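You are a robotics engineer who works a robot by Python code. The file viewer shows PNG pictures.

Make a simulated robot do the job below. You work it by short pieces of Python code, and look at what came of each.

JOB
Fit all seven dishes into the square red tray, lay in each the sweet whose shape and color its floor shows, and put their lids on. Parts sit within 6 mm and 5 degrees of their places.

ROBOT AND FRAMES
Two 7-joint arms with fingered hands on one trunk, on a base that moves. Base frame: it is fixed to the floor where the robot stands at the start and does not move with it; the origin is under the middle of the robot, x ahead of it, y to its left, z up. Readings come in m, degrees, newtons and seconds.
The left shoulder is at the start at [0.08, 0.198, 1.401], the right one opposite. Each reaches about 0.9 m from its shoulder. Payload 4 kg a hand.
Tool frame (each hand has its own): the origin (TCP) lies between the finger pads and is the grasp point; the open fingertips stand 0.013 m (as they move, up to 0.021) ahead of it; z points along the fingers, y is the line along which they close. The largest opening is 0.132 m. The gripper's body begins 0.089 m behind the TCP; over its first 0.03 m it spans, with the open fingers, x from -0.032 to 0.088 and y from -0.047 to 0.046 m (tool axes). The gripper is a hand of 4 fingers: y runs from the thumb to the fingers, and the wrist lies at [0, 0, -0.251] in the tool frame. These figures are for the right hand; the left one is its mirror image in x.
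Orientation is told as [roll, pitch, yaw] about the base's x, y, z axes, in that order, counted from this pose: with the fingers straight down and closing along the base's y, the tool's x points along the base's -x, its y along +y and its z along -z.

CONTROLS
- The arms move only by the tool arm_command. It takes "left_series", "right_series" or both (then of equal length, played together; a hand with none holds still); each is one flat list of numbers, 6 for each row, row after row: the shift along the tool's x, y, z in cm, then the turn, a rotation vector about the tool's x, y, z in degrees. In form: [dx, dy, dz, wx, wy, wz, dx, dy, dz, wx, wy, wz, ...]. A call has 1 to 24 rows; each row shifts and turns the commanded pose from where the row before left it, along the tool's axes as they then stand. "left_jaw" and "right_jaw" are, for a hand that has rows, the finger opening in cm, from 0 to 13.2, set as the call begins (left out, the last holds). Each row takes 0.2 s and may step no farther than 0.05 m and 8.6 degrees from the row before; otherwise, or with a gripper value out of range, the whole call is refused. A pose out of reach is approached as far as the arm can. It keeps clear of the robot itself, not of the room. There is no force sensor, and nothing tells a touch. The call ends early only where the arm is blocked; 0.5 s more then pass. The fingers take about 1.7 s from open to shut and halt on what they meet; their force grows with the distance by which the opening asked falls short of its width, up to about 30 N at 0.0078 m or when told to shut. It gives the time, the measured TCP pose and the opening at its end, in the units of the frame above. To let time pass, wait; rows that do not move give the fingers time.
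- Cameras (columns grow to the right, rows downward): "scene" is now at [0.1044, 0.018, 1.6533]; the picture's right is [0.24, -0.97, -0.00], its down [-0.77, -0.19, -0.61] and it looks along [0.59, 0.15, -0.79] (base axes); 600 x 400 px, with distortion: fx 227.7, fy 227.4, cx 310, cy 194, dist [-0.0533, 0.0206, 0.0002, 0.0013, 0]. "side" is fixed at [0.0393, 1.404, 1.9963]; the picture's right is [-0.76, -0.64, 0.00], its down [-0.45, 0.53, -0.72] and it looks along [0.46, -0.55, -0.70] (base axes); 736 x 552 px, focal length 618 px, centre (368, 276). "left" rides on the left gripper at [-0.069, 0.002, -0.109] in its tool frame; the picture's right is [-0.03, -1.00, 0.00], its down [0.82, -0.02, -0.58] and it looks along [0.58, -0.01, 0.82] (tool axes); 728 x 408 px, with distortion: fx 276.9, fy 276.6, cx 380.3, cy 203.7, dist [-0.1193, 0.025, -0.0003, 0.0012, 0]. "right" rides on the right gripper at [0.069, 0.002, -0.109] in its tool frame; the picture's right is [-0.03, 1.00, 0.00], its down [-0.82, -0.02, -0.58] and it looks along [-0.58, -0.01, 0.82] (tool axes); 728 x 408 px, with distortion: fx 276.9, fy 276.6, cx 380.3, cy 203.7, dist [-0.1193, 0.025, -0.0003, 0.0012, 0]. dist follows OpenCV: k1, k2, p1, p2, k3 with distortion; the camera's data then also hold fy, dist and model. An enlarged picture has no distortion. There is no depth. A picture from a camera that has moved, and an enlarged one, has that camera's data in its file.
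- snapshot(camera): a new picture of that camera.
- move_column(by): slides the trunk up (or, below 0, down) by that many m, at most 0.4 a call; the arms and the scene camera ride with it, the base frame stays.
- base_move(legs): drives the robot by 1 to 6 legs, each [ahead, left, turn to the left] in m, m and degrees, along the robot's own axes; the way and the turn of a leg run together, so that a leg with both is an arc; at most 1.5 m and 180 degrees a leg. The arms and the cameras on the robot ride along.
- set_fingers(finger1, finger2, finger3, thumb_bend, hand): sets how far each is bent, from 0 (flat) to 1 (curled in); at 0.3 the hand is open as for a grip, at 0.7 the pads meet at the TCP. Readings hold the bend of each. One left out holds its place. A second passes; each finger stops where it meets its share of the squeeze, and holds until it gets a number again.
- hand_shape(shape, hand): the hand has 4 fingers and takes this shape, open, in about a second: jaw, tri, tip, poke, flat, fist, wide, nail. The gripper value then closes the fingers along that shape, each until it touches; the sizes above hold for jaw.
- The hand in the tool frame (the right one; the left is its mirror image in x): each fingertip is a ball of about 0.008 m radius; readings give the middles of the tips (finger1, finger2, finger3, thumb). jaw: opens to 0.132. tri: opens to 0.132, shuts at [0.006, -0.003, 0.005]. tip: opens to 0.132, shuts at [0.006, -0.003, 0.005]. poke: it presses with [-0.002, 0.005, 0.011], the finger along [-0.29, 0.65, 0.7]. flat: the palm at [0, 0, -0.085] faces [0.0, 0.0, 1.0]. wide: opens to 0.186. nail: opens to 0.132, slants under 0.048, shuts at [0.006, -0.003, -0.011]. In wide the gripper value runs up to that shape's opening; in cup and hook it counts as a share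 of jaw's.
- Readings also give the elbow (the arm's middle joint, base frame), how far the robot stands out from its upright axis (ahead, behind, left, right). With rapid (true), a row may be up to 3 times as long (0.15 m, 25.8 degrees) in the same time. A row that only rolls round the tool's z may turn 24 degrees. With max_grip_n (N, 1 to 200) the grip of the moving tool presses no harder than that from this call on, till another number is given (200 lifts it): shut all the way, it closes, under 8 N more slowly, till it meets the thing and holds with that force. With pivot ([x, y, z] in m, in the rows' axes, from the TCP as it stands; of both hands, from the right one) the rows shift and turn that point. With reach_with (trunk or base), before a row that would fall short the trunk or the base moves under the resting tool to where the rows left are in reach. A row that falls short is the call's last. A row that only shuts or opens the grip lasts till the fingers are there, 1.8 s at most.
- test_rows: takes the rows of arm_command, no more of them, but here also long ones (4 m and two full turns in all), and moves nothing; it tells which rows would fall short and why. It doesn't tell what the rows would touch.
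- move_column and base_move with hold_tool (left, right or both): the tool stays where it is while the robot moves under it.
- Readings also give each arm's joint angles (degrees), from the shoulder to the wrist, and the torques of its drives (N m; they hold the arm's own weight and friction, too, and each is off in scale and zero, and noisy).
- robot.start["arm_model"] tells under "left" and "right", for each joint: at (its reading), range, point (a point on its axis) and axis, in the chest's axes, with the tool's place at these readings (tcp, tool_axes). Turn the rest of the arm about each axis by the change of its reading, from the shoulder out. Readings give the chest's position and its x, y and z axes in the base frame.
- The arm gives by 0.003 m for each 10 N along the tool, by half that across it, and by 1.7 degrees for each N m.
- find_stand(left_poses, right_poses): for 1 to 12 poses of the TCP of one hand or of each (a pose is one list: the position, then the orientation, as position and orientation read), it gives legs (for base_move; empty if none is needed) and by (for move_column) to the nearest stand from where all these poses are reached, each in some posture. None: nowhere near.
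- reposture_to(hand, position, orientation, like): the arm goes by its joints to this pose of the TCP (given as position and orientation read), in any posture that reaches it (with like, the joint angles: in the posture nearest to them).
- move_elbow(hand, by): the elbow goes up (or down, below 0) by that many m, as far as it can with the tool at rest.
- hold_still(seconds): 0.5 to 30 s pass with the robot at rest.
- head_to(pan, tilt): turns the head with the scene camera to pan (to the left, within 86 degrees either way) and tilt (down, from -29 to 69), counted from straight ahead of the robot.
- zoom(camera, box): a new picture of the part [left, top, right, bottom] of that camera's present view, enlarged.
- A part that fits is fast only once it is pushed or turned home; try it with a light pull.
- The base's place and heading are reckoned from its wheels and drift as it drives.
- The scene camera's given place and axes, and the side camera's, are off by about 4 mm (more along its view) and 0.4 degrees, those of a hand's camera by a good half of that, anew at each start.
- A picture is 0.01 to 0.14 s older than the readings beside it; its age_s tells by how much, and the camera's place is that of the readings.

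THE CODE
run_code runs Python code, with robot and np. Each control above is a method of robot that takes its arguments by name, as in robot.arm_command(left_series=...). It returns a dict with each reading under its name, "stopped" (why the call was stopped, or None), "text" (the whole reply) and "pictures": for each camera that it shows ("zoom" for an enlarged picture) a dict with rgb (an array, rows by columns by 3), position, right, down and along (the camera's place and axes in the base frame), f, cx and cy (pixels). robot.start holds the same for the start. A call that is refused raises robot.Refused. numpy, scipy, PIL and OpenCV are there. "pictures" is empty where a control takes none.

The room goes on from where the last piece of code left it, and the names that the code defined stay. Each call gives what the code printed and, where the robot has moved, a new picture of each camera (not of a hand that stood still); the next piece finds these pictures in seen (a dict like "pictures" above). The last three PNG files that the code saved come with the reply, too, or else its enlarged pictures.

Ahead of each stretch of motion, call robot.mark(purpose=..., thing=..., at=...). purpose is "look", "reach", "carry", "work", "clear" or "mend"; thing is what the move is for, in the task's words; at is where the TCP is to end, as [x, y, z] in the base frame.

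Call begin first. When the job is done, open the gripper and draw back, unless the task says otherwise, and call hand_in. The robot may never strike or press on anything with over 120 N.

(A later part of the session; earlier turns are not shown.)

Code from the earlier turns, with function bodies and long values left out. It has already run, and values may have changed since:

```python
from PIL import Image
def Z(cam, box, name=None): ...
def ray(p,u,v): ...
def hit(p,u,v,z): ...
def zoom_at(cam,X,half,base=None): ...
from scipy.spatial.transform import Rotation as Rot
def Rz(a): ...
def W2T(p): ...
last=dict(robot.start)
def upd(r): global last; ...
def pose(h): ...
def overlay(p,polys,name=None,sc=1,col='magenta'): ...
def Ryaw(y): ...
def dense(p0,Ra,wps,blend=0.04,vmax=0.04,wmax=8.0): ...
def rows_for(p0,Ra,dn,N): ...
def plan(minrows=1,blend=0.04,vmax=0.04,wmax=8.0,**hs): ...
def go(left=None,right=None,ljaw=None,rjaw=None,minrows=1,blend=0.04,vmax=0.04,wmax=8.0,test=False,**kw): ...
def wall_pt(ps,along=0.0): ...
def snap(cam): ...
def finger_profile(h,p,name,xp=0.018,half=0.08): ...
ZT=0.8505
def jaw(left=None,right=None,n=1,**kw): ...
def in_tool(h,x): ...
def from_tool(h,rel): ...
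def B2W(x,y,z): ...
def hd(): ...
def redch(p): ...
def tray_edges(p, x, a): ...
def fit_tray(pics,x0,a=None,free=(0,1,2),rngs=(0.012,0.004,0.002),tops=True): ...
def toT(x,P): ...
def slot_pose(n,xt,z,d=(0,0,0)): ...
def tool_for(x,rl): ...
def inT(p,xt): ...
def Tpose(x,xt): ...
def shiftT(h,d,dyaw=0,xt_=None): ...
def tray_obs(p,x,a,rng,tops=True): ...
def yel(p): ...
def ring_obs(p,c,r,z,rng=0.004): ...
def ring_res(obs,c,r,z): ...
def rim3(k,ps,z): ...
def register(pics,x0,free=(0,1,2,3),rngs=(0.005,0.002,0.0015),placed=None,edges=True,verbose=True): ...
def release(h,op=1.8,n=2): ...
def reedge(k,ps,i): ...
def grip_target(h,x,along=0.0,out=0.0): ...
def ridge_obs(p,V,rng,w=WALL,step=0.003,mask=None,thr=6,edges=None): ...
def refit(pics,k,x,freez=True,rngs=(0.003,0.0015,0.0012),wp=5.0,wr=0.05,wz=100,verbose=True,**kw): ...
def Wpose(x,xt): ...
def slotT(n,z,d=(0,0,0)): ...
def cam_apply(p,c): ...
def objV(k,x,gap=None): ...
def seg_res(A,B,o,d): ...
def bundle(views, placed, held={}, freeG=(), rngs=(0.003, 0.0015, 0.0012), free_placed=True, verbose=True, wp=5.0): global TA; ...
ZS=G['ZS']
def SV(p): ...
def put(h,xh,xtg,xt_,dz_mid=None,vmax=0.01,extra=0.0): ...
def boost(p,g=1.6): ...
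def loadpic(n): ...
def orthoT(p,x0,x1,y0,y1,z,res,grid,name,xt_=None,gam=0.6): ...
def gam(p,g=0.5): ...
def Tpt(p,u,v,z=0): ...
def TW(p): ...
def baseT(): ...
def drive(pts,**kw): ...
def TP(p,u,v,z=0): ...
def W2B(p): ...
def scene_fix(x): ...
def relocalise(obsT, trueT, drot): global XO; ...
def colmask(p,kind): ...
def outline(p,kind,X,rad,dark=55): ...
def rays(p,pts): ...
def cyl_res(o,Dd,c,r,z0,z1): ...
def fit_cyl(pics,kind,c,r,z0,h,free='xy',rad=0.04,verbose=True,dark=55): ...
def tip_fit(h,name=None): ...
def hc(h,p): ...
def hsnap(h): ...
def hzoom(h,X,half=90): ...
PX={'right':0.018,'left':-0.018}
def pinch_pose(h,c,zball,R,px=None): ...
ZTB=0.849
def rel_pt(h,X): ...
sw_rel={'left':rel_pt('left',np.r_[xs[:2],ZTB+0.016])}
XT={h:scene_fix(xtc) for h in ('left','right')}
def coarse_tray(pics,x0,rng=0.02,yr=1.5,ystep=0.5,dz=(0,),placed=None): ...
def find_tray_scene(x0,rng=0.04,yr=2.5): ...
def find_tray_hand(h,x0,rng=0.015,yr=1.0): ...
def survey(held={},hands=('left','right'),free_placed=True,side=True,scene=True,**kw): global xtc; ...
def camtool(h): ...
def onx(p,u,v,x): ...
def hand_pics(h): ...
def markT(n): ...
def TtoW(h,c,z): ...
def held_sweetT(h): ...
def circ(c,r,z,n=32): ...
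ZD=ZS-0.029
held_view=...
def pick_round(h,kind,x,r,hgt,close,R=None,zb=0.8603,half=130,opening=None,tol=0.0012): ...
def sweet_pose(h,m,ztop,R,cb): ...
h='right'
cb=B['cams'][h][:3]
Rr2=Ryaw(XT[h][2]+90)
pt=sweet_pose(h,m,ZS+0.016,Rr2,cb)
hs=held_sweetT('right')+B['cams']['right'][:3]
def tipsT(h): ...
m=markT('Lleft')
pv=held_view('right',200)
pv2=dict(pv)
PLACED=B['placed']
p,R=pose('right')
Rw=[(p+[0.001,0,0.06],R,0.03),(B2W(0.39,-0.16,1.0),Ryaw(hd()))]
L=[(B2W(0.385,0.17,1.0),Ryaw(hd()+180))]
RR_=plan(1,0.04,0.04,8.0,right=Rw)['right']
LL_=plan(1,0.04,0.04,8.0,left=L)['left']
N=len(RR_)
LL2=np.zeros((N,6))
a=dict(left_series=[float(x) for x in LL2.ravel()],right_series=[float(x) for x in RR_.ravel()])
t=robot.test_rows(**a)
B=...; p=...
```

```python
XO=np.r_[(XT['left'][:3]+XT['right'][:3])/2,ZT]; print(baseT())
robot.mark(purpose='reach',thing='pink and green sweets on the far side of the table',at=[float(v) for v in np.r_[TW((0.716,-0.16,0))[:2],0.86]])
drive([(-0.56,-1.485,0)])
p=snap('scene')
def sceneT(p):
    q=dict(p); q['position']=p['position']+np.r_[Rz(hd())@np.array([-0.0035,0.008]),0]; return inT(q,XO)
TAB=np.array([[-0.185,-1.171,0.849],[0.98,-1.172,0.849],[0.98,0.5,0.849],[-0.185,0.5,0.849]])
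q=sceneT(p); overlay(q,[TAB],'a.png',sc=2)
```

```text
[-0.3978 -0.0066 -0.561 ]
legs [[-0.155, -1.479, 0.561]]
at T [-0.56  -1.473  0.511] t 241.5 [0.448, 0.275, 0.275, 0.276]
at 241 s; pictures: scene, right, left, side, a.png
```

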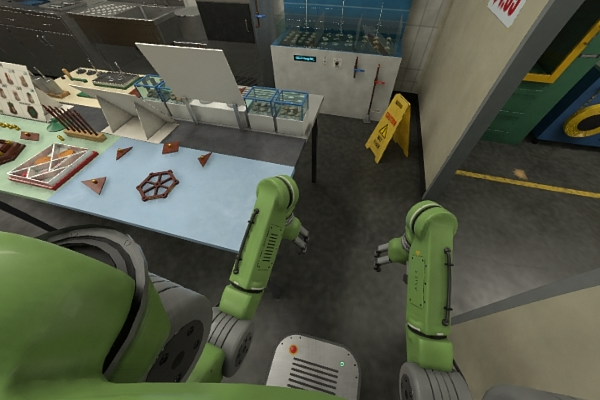

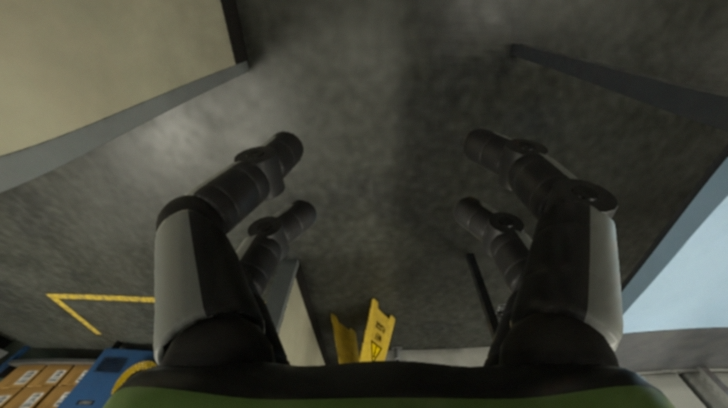

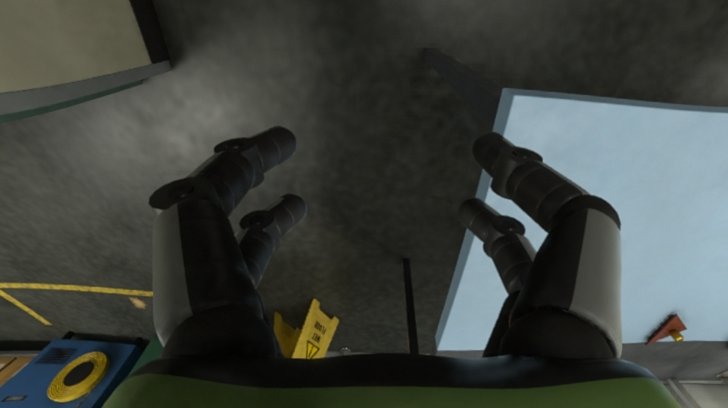

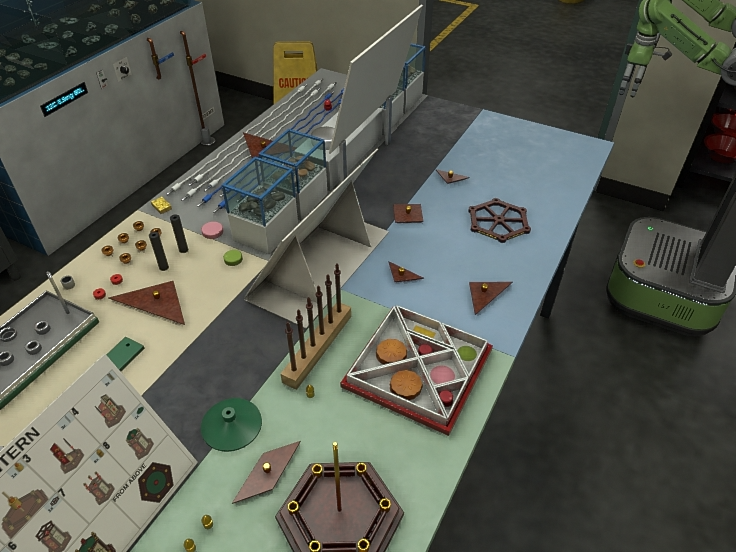

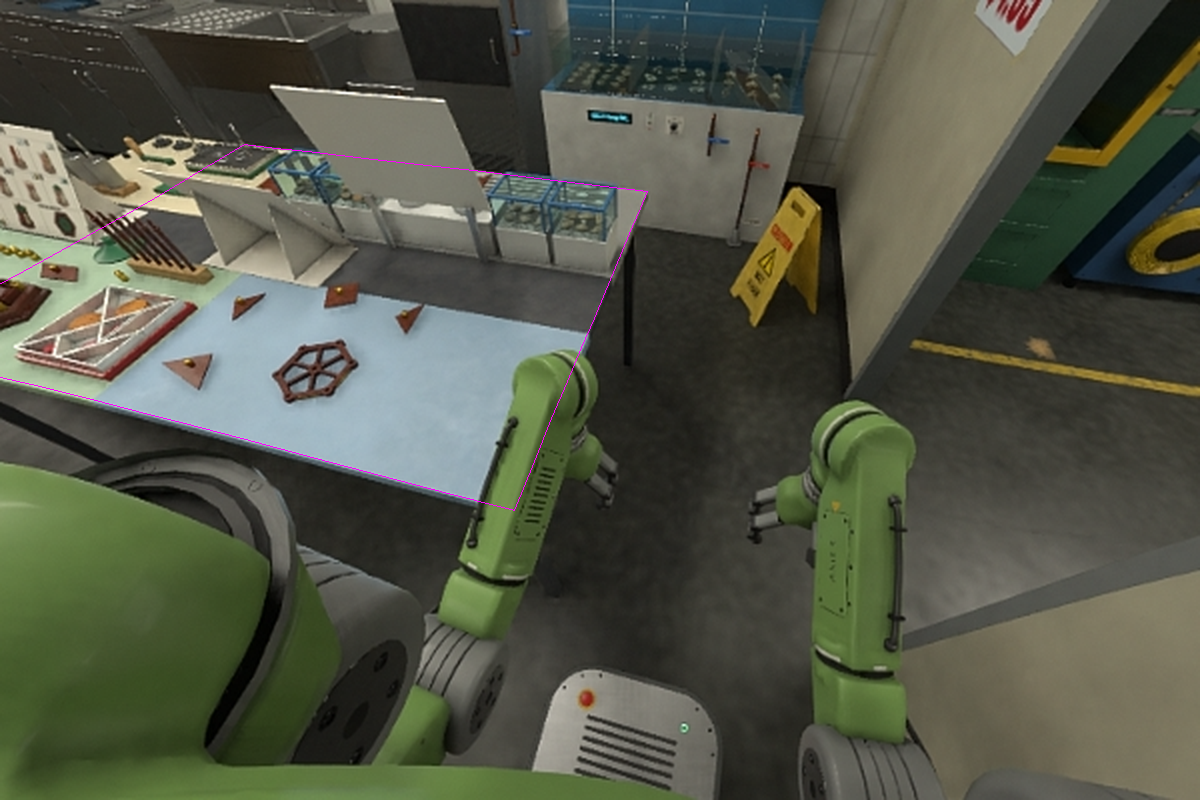

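```python
drive([(0.925,-1.484,0)])
p=snap('scene'); q=sceneT(p); overlay(q,[TAB],'a.png',sc=2)
ql=inT(hsnap('left'),XO); overlay(ql,[TAB],'b.png',sc=2)
```

```text
legs [[1.484, -0.017, -0.511]]
at T [ 0.924 -1.484  0.248] t 249.9 [0.449, 0.275, 0.275, 0.275]
at 250 s; pictures: scene, right, left, side, a.png, b.png
```

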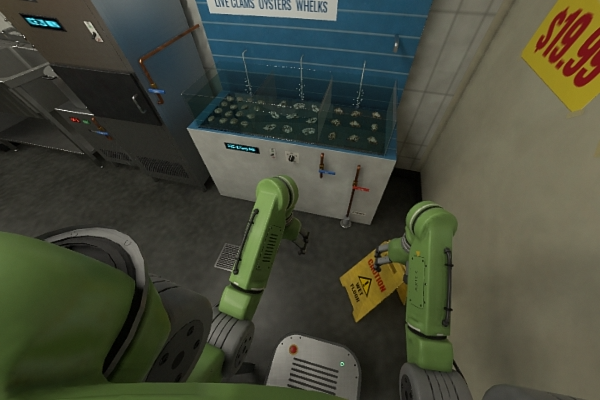

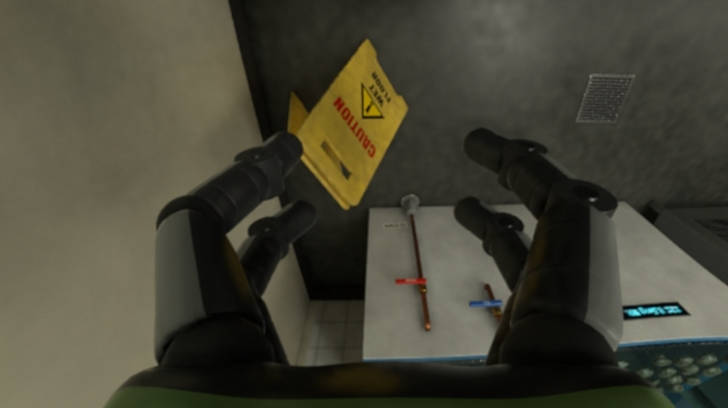

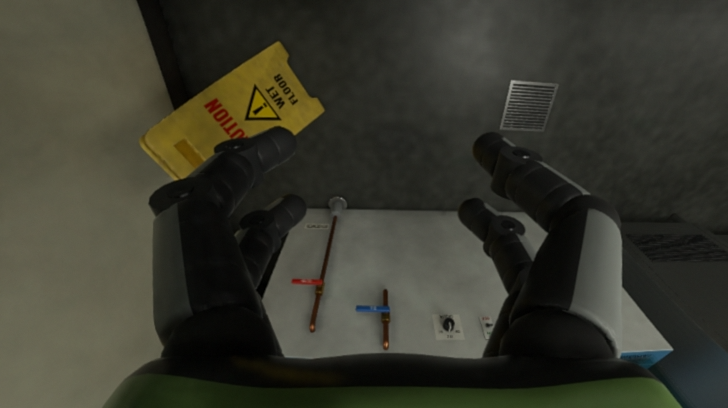

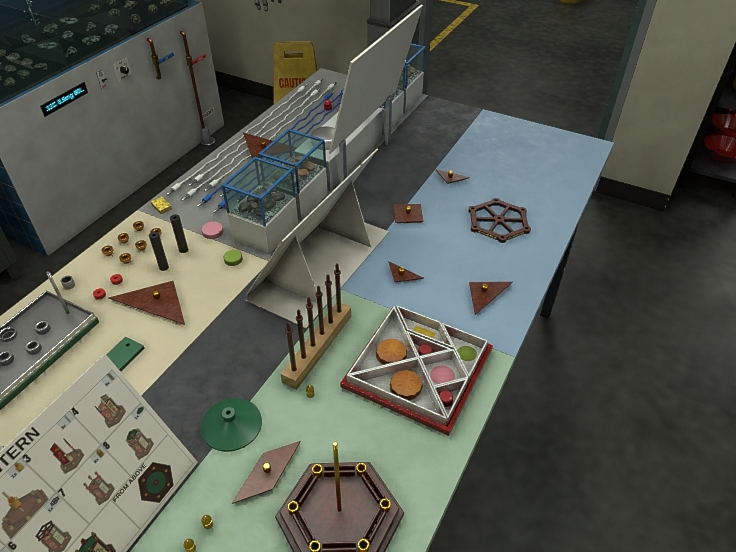

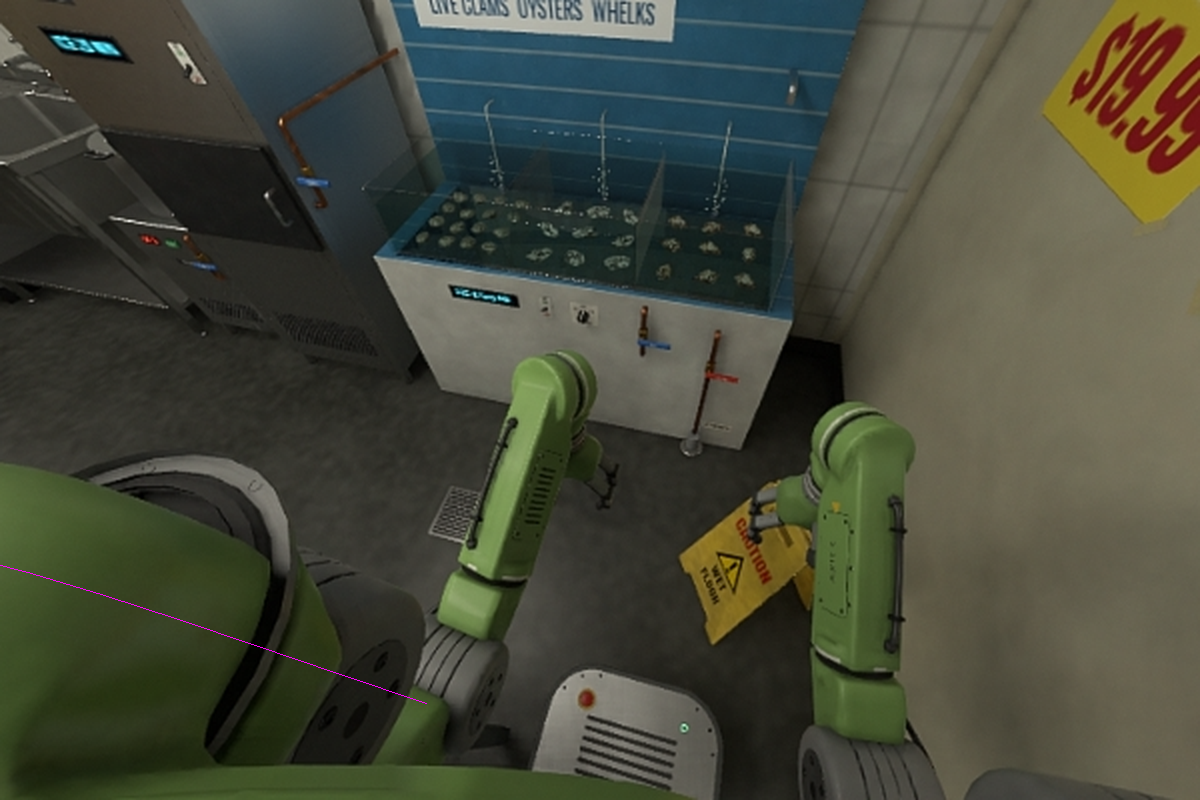

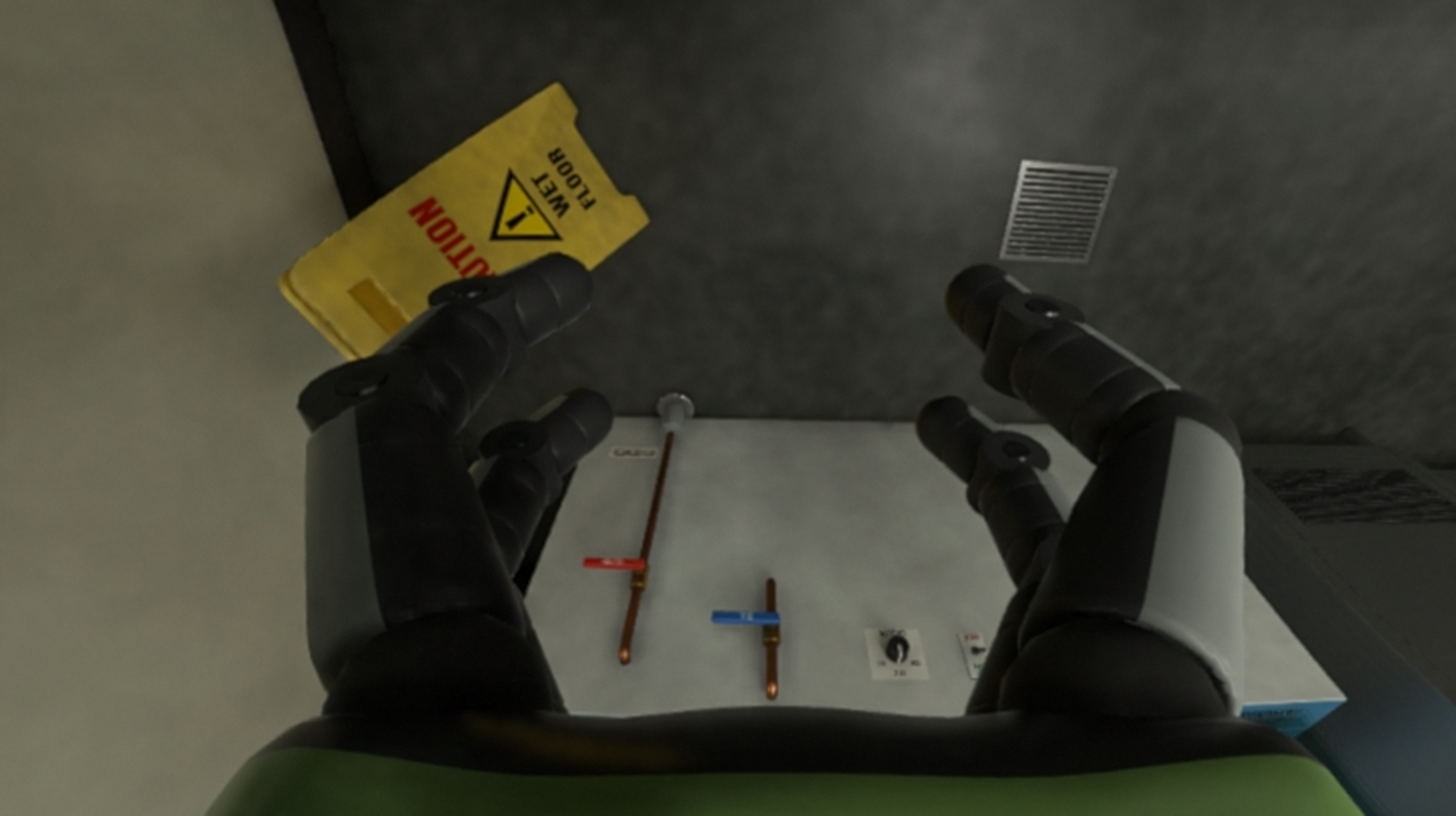

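```python
f=hit(q,713/2,643/2,0.0); f2=hit(ql,556/2,82/2,0.0); print(f,f2)
if np.linalg.norm(f[:2]-[1.348,-1.682])<0.035:
    drive([(1.288,-1.129,90)])
    p=snap('scene'); q=sceneT(p); overlay(q,[TAB],'a.png',sc=2)
```

```text
[ 1.3151 -1.6957  0.    ] [ 1.3151 -1.6909  0.    ]
at 250 s; pictures: none, as the robot has not moved
```

```python
drive([(1.270,-1.137,90)])
p=snap('scene'); q=sceneT(p); overlay(q,[TAB],'a.png',sc=2)
ql=inT(hsnap('left'),XO); overlay(ql,[TAB],'b.png',sc=2)
```

```text
legs [[0.544, 0.0, 89.752]]
at T [ 1.26  -1.141 89.481] t 254.3 [0.446, 0.275, 0.275, 0.275]
at 254 s; pictures: scene, right, left, side, a.png, b.png
```

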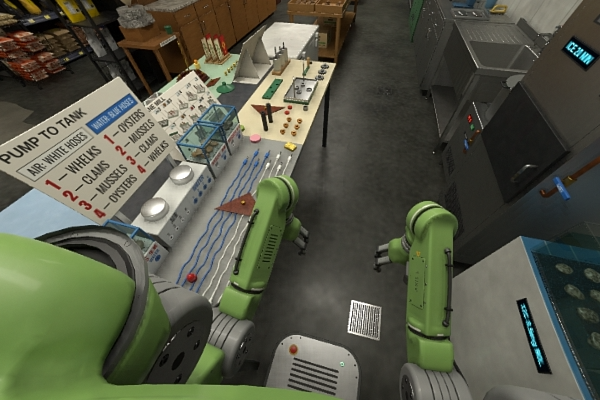

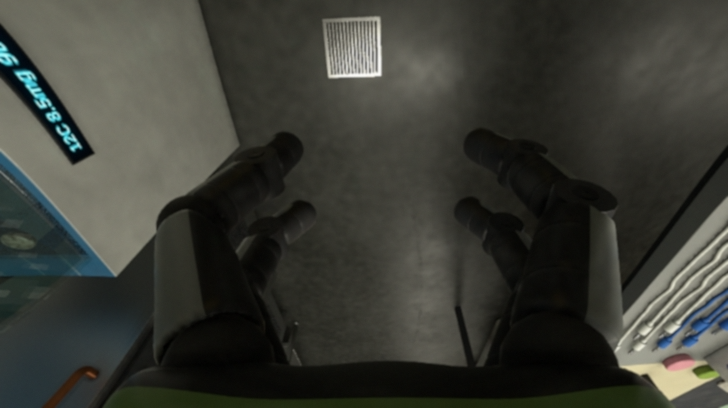

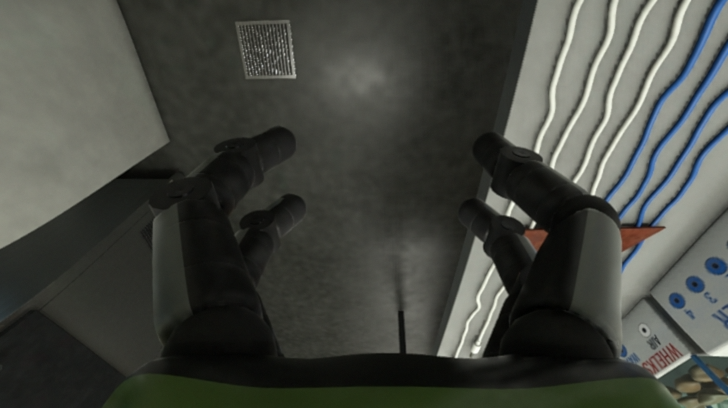

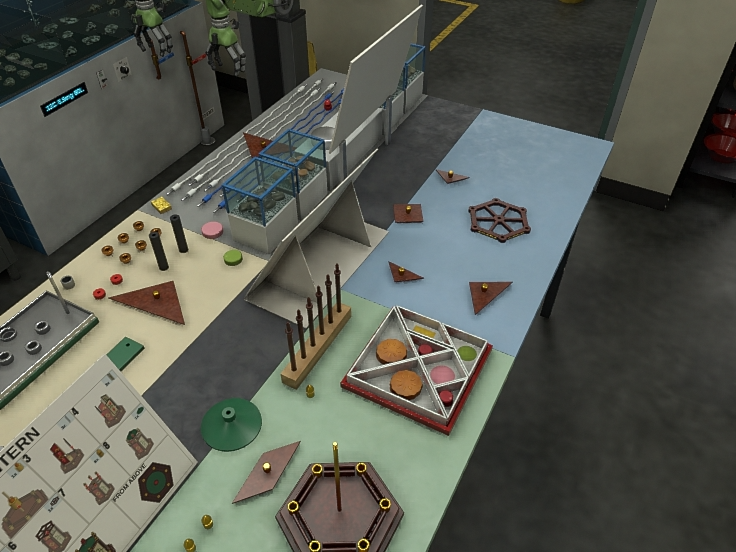

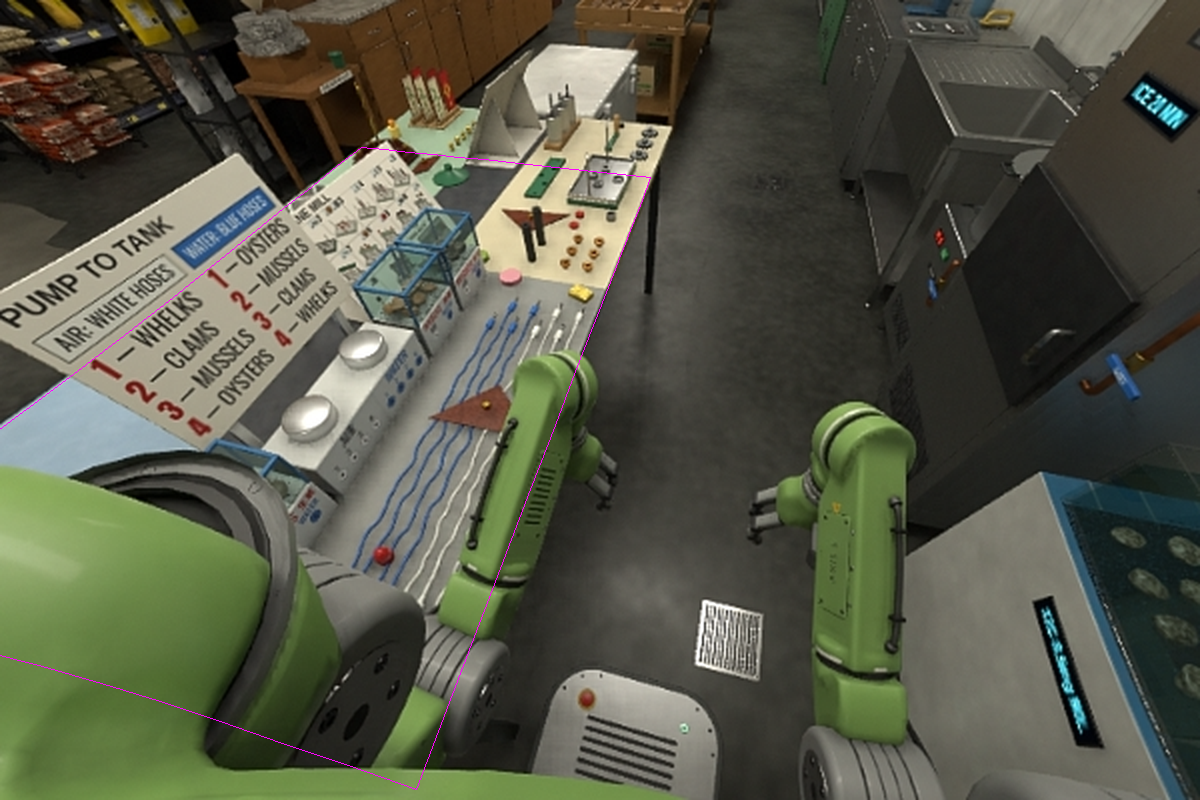

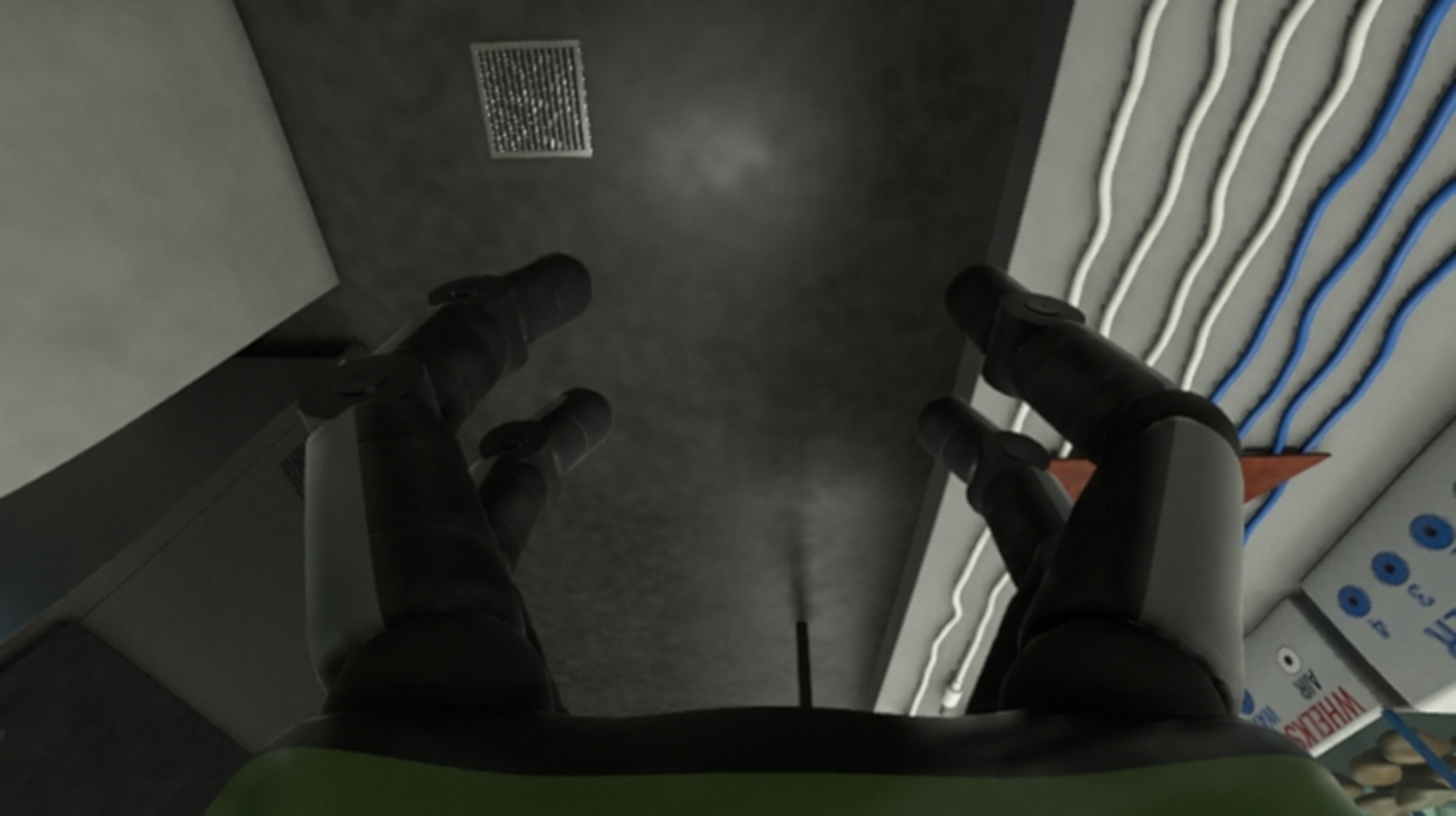

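```python
pz=Z('scene',[215,90,315,157]); qz=sceneT(pz)
for kind,c,r in (('pink',(0.716,-0.160),0.03),):
    x=fit_cyl([qz],kind,np.array(c)-[0.02,0.01],r,ZTB,0.016,rad=0.08,dark=0)
pz2=Z('scene',[172,264,212,291])
sv=SV(Z('side',[140,190,280,295]))
Image.fromarray(pz['rgb']).resize((1200,800)).save('a.png'); Image.fromarray(pz2['rgb']).save('b.png'); Image.fromarray(sv['rgb']).save('c.png')
```

```text
pink [ 0.7124 -0.1381  0.03    0.849   0.016 ] inl 56/58
at 254 s; pictures: a.png, b.png, c.png
```

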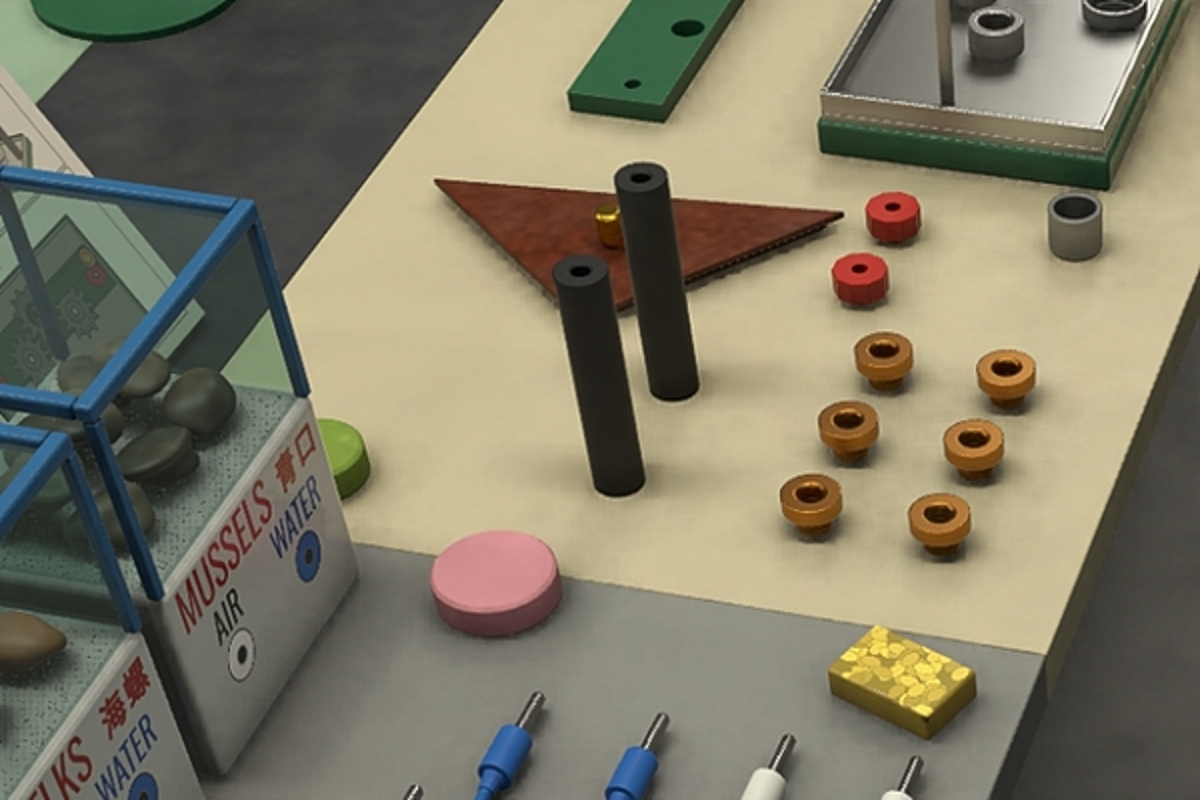

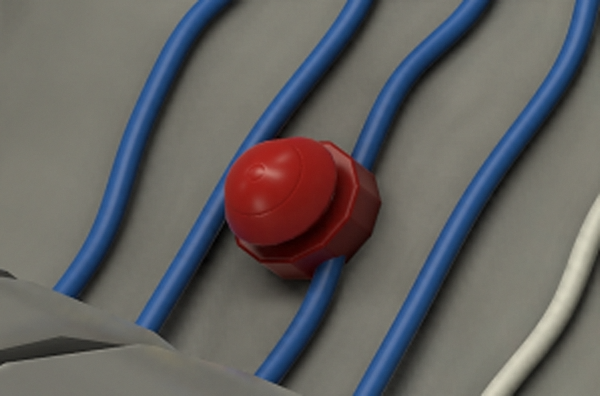

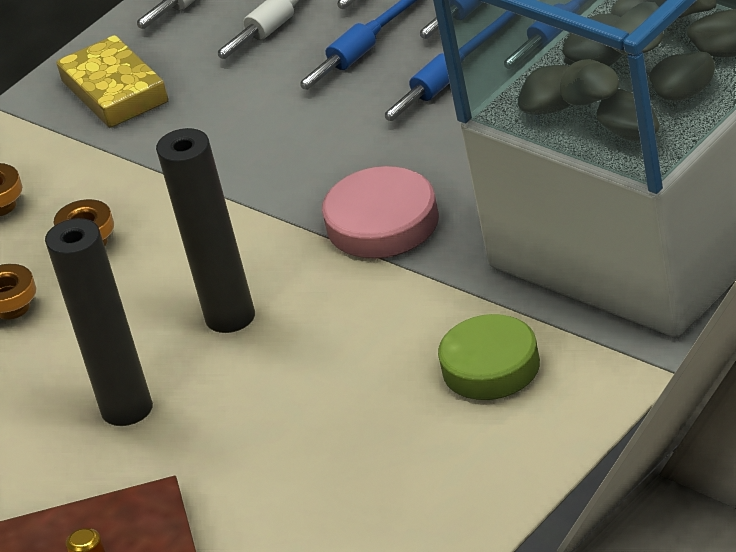

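```python
def upright(p,uvb,uvt):
    b=hit(p,*uvb,0.849); o,d=ray(p,*uvt); s=((b[:2]-o[:2])@d[:2])/(d[:2]@d[:2]); return b.round(3),(o+s*d).round(3)
print('post1',upright(sv,(230,315),(183,146))); print('post2',upright(sv,(126,406),(74,237)))
print('aq front corner',upright(sv,(490,266),(440,0))); print('aq back corner',upright(sv,(676,335),(633,44)))
print('pink',fit_cyl([sv],'pink',(0.716,-0.160),0.03,ZTB,0.016,dark=0),'green',fit_cyl([sv],'green',(0.594,-0.094),0.025,ZTB,0.016,dark=0))
print('yellow',[hit(sv,*uv,0.865).round(4) for uv in ((58,62),(117,36),(167,84),(109,108))])
print('yellow scene',[hit(qz,uv[0]/2,uv[1]/2*396/400,0.865).round(4) for uv in ((878,626),(975,678),(929,718),(829,674))], qz['rgb'].shape)
S1=SV(snap('side'))
print('easel corners',[hit(S1,*uv,0.849).round(3) for uv in ((245,299),(388,231))])
```

```text
post1 (array([ 0.739, -0.063,  0.849]), array([ 0.739, -0.063,  0.962]))
post2 (array([0.74 , 0.016, 0.849]), array([0.74 , 0.016, 0.962]))
aq front corner (array([ 0.643, -0.159,  0.849]), array([ 0.642, -0.16 ,  1.023]))
aq back corner (array([ 0.525, -0.161,  0.849]), array([ 0.524, -0.161,  1.038]))
pink [ 0.7161 -0.1603  0.03    0.849   0.016 ] inl 85/101
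green [ 0.5937 -0.0945  0.025   0.849   0.016 ] inl 61/90
pink [ 0.7161 -0.1603  0.03    0.849   0.016 ] green [ 0.5937 -0.0945  0.025   0.849   0.016 ]
yellow [array([ 0.9508, -0.1711,  0.865 ]), array([ 0.938 , -0.2054,  0.865 ]), array([ 0.8832, -0.1846,  0.865 ]), array([ 0.897 , -0.1527,  0.865 ])]
yellow scene [array([ 0.9024, -0.1363,  0.865 ]), array([ 0.9557, -0.1606,  0.865 ]), array([ 0.9426, -0.1912,  0.865 ]), array([ 0.8902, -0.1733,  0.865 ])] (396, 600, 3)
easel corners [array([0.479, 0.009, 0.849]), array([ 0.28 , -0.401,  0.849])]
at 254 s; pictures: none, as the robot has not moved
```

```python
relocalise((0.719,-0.145),(0.716,-0.160),0.0)
drive([(1.20,-0.105,190)])
snap('scene')
pz=zoom_at('scene',np.r_[TW((0.68,-0.11,0))[:2],0.86],55); qz=sceneT(pz)
xp=fit_cyl([qz],'pink',(0.716,-0.160),0.03,ZTB,0.016,rad=0.08,dark=0); xg=fit_cyl([qz],'green',(0.594,-0.094),0.025,ZTB,0.016,rad=0.08,dark=0)
overlay(qz,[circ(xp,0.03,0.865),circ(xg,0.025,0.865),circ((0.739,-0.063),0.014,0.962),circ((0.74,0.016),0.014,0.962),[[0.643,-0.16,1.03],[0.525,-0.16,1.03],[0.525,-0.16,0.849],[0.643,-0.16,0.849]]],'a.png',sc=2)
```

```text
XO [ 0.438   0.6635 15.8035  0.8505] base [ 1.257 -1.156 89.481]
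legs [[0.824, -0.873, 100.519]]
at T [   1.192   -0.108 -169.905] t 260.6 [0.447, 0.275, 0.275, 0.275]
pink [ 0.7033 -0.1554  0.03    0.849   0.016 ] inl 83/83
green [ 0.5817 -0.0871  0.025   0.849   0.016 ] inl 54/63
at 261 s; pictures: scene, right, left, side, a.png
```

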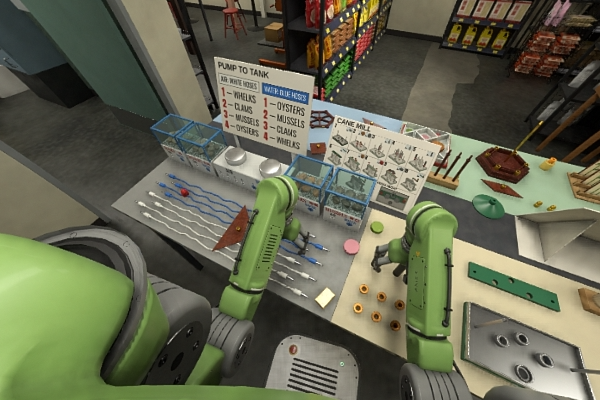

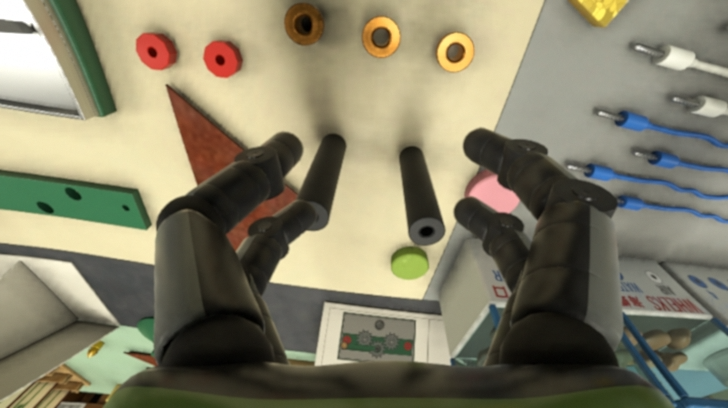

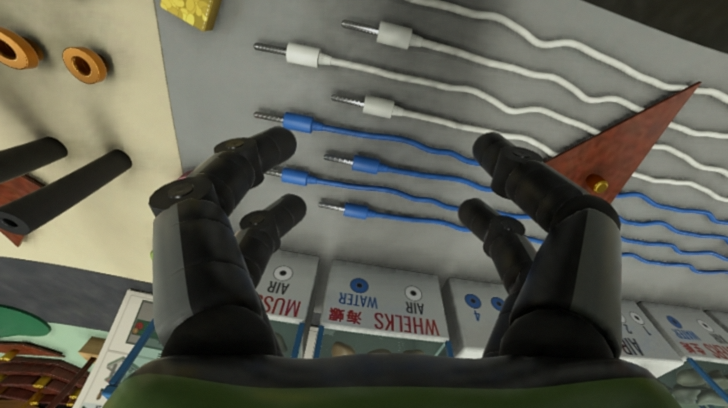

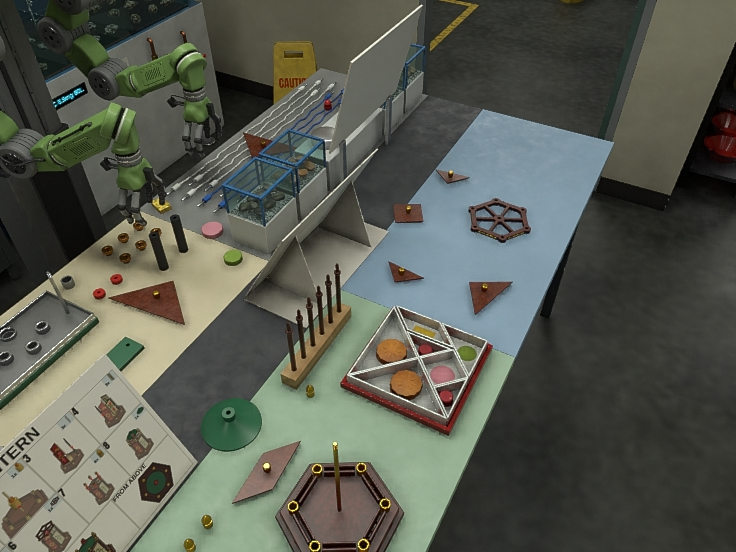

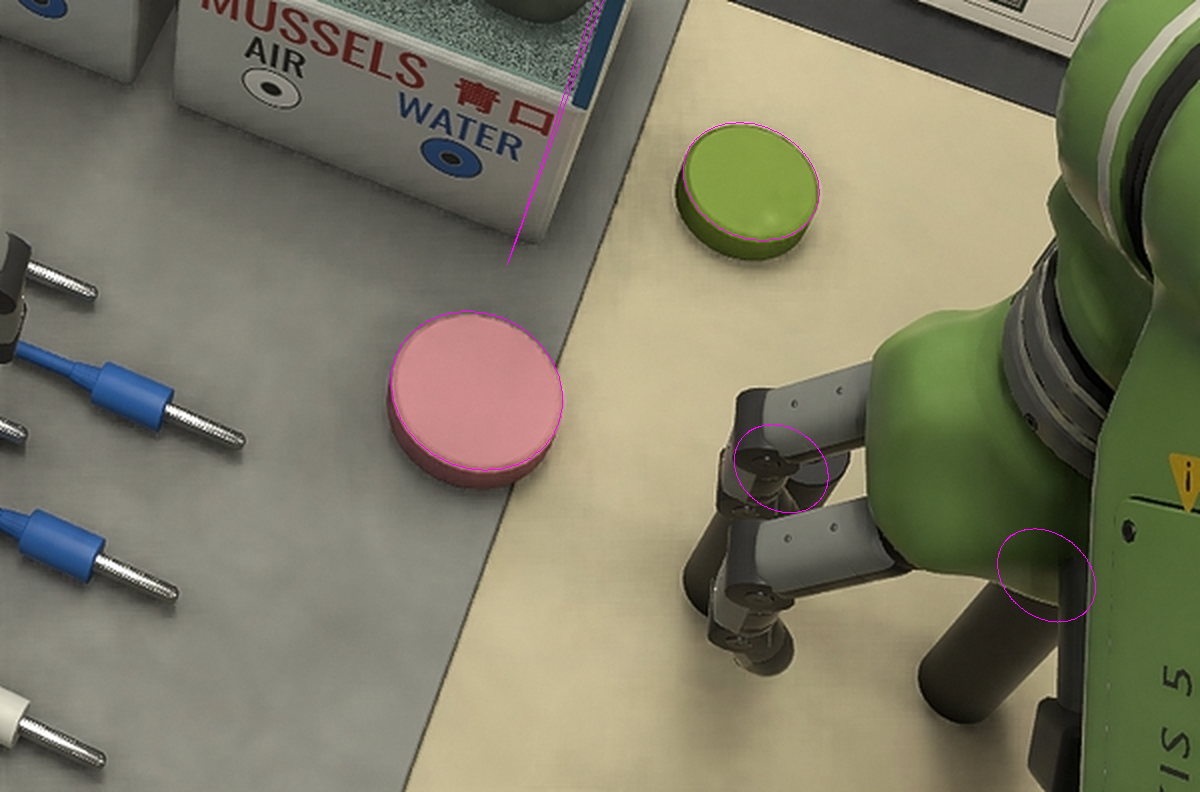

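```python
a,b=hit(qz,688/2,0,0.849),hit(qz,403/2,790/2,0.849); dr=np.degrees(np.arctan2(b[1]-a[1],b[0]-a[0])); print(a,b,dr)
a2,b2=hit(sv,0,112,0.849),hit(sv,674,373,0.849); dr2=np.degrees(np.arctan2(a2[1]-b2[1],a2[0]-b2[0])); print(a2,b2,dr2)
gw=fit_cyl([hzoom('right',np.r_[TW((xg[0],xg[1],0))[:2],0.86],60)],'green',TW((xg[0],xg[1],0))[:2],0.025,ZTB,0.016,dark=0)
print('green by hand cam',toT(XO,gw))
relocalise((xg[:2]+toT(XO,gw))/2,(0.5937,-0.0945),dr-dr2)
def Rlean(h,yawT,lean):
    # yawT: direction (table frame) of the camera side
    y=XO[2]+yawT+(180 if h=='right' else 0)
    return Ryaw(y)@Rot.from_euler('y',-lean if h=='right' else lean,degrees=True).as_matrix()
def TP(x,y,z): return np.r_[TW((x,y,0))[:2],z]
Rg=Rlean('right',90,12)
pg=pinch_pose('right',gw,0.8603,Rg)
Wr=[(TP(0.665,-0.045,1.015),Rg),(pg[0]-0.075*Rg[:,2],Rg)]
print([np.r_[toT(XO,w[0]),w[0][2]].round(3) for w in Wr])
t=go(right=Wr+[pg],test=True)
```

```text
[ 0.5003 -0.1285  0.849 ] [ 0.8387 -0.135   0.849 ] -1.1090549371298992
[ 0.9656 -0.1348  0.849 ] [ 0.5089 -0.136   0.849 ] 0.15392627584063795
green [1.0183 0.7359 0.025  0.849  0.016 ] inl 210/210
green by hand cam [ 0.578  -0.0884]
XO [ 0.4215  0.6795 14.5405  0.8505] base [   1.206   -0.102 -168.642]
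[array([ 0.665, -0.045,  1.015]), array([ 0.592, -0.096,  0.942])]
17 rows; every row is in reach
right fingertips at the last pose, as now bent (base frame): [[1.06, 0.747, 0.858], [1.068, 0.713, 0.867], [0.983, 0.691, 0.866], [0.974, 0.726, 0.859]]
at 261 s; pictures: scene, side, 597_zoom.png
```

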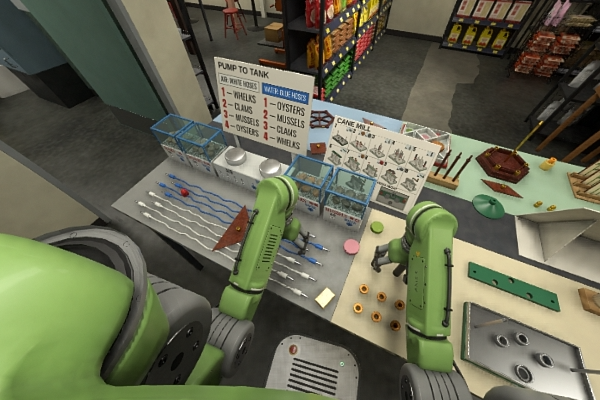

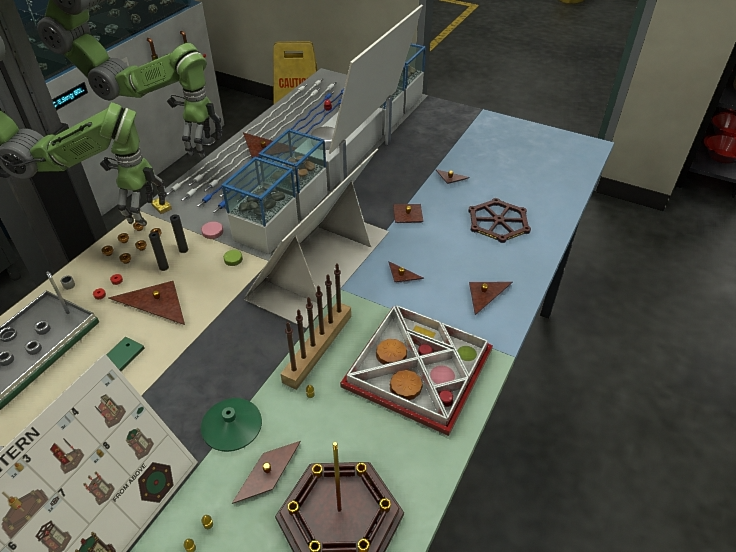

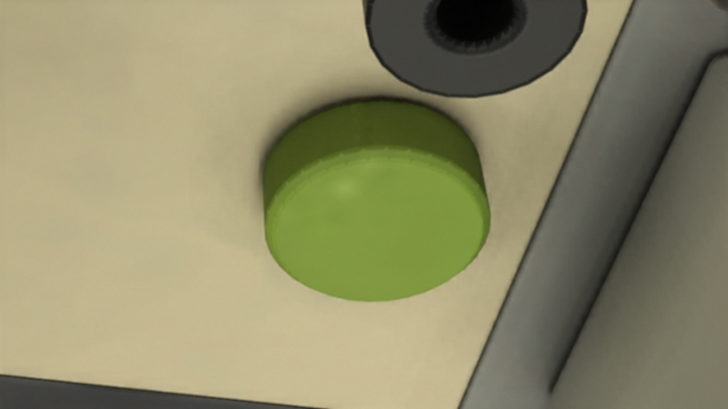

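```python
robot.mark(purpose='reach',thing='green sweet',at=[float(v) for v in pg[0]])
r=go(right=Wr)
gw=fit_cyl([hzoom('right',np.r_[gw[:2],0.86],110)],'green',gw,0.025,ZTB,0.016); print(toT(XO,gw))
```

```text
right 15 rows; at [1.018  0.7354 0.941 ] [0.4, -12.0, -75.5] err mm [-0.5  0.5 -1.3] deg [ 0.1  -0.38  0.04] gap 0.0722 q [-2, 17, 36, 46, 152, 119, -25]
green [1.0187 0.7371 0.025  0.849  0.016 ] inl 230/230
[ 0.5926 -0.0942]
at 264 s; pictures: scene, right, side, 602_zoom.png
```

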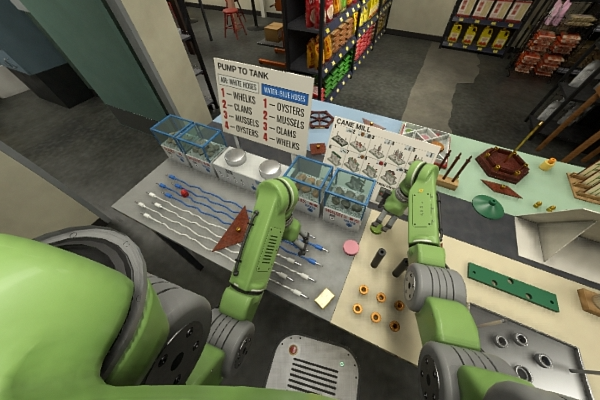

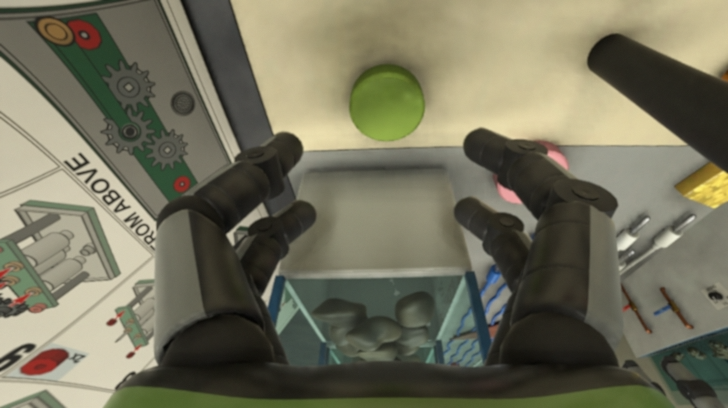

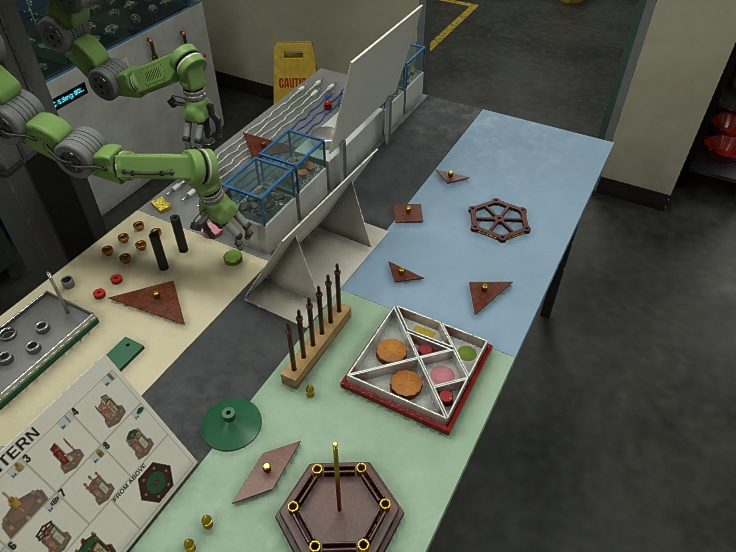

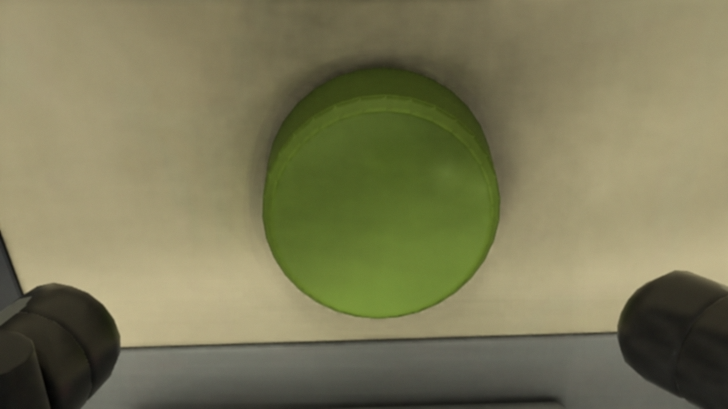

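```python
def pick2(h,kind,x,r,hgt,close,R,zb=0.8603,half=140,opening=None,tol=0.0012,dark=55):
    kw={h[0]+'jaw':opening} if opening else {}
    rr=go(**{h:[pinch_pose(h,x,0.882,R)+(0.025,),pinch_pose(h,x,zb,R)+(0.014,)]},blend=0.005,**kw); assert not rr.get('stopped')
    x=fit_cyl([hzoom(h,np.r_[x[:2],0.86],half)],kind,x,r,ZTB,hgt,dark=dark); d=rel_pt(h,np.r_[x[:2],zb]); print('rel',d)
    if abs(d[0]-PX[h])>tol or abs(d[1])>0.003:
        p,Rn=pose(h); v=Rn@[d[0]-PX[h],d[1],0]; v[2]=0; go(**{h:[(p+v,Rn)]})
    jaw(**{h:close},n=1)
    x=fit_cyl([hzoom(h,np.r_[x[:2],0.86],half)],kind,x,r,ZTB,hgt,dark=dark); sw_rel[h]=rel_pt(h,np.r_[x[:2],ZTB+hgt]); print('held at',sw_rel[h])
print(last['right_elbow'])
pick2('right','green',gw,0.025,0.016,4.55,Rg,dark=40)
```

```text
[1.2795, 0.934, 1.1744]
right 5 rows; at [1.0214 0.7203 0.8686] [0.1, -12.2, -75.5] err mm [-1.4 -0.7 -0.3] deg [-0.17 -0.14 -0.02] gap 0.0722 q [-4, 22, 24, 43, 159, 104, -18]
green [1.0199 0.7373 0.025  0.849  0.016 ] inl 266/268
rel [0.0182 0.0028 0.0046]
right gap 0.0399 bend [0.56, 0.65, 0.65, 0.57] tips [[17.4, 31.5, 4.7], [-17.4, 17.1, 2.2], [-17.9, -18.5, 2.9], [19.2, -29.6, 4.8]] [1.0219, 0.7211, 0.8689] [0.2, -12.1, -75.5]
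green [1.0188 0.7369 0.025  0.849  0.016 ] inl 206/207
held at [0.0165 0.0009 0.0005]
at 266 s; pictures: scene, right, side, 606_zoom.png, 609_zoom.png
```

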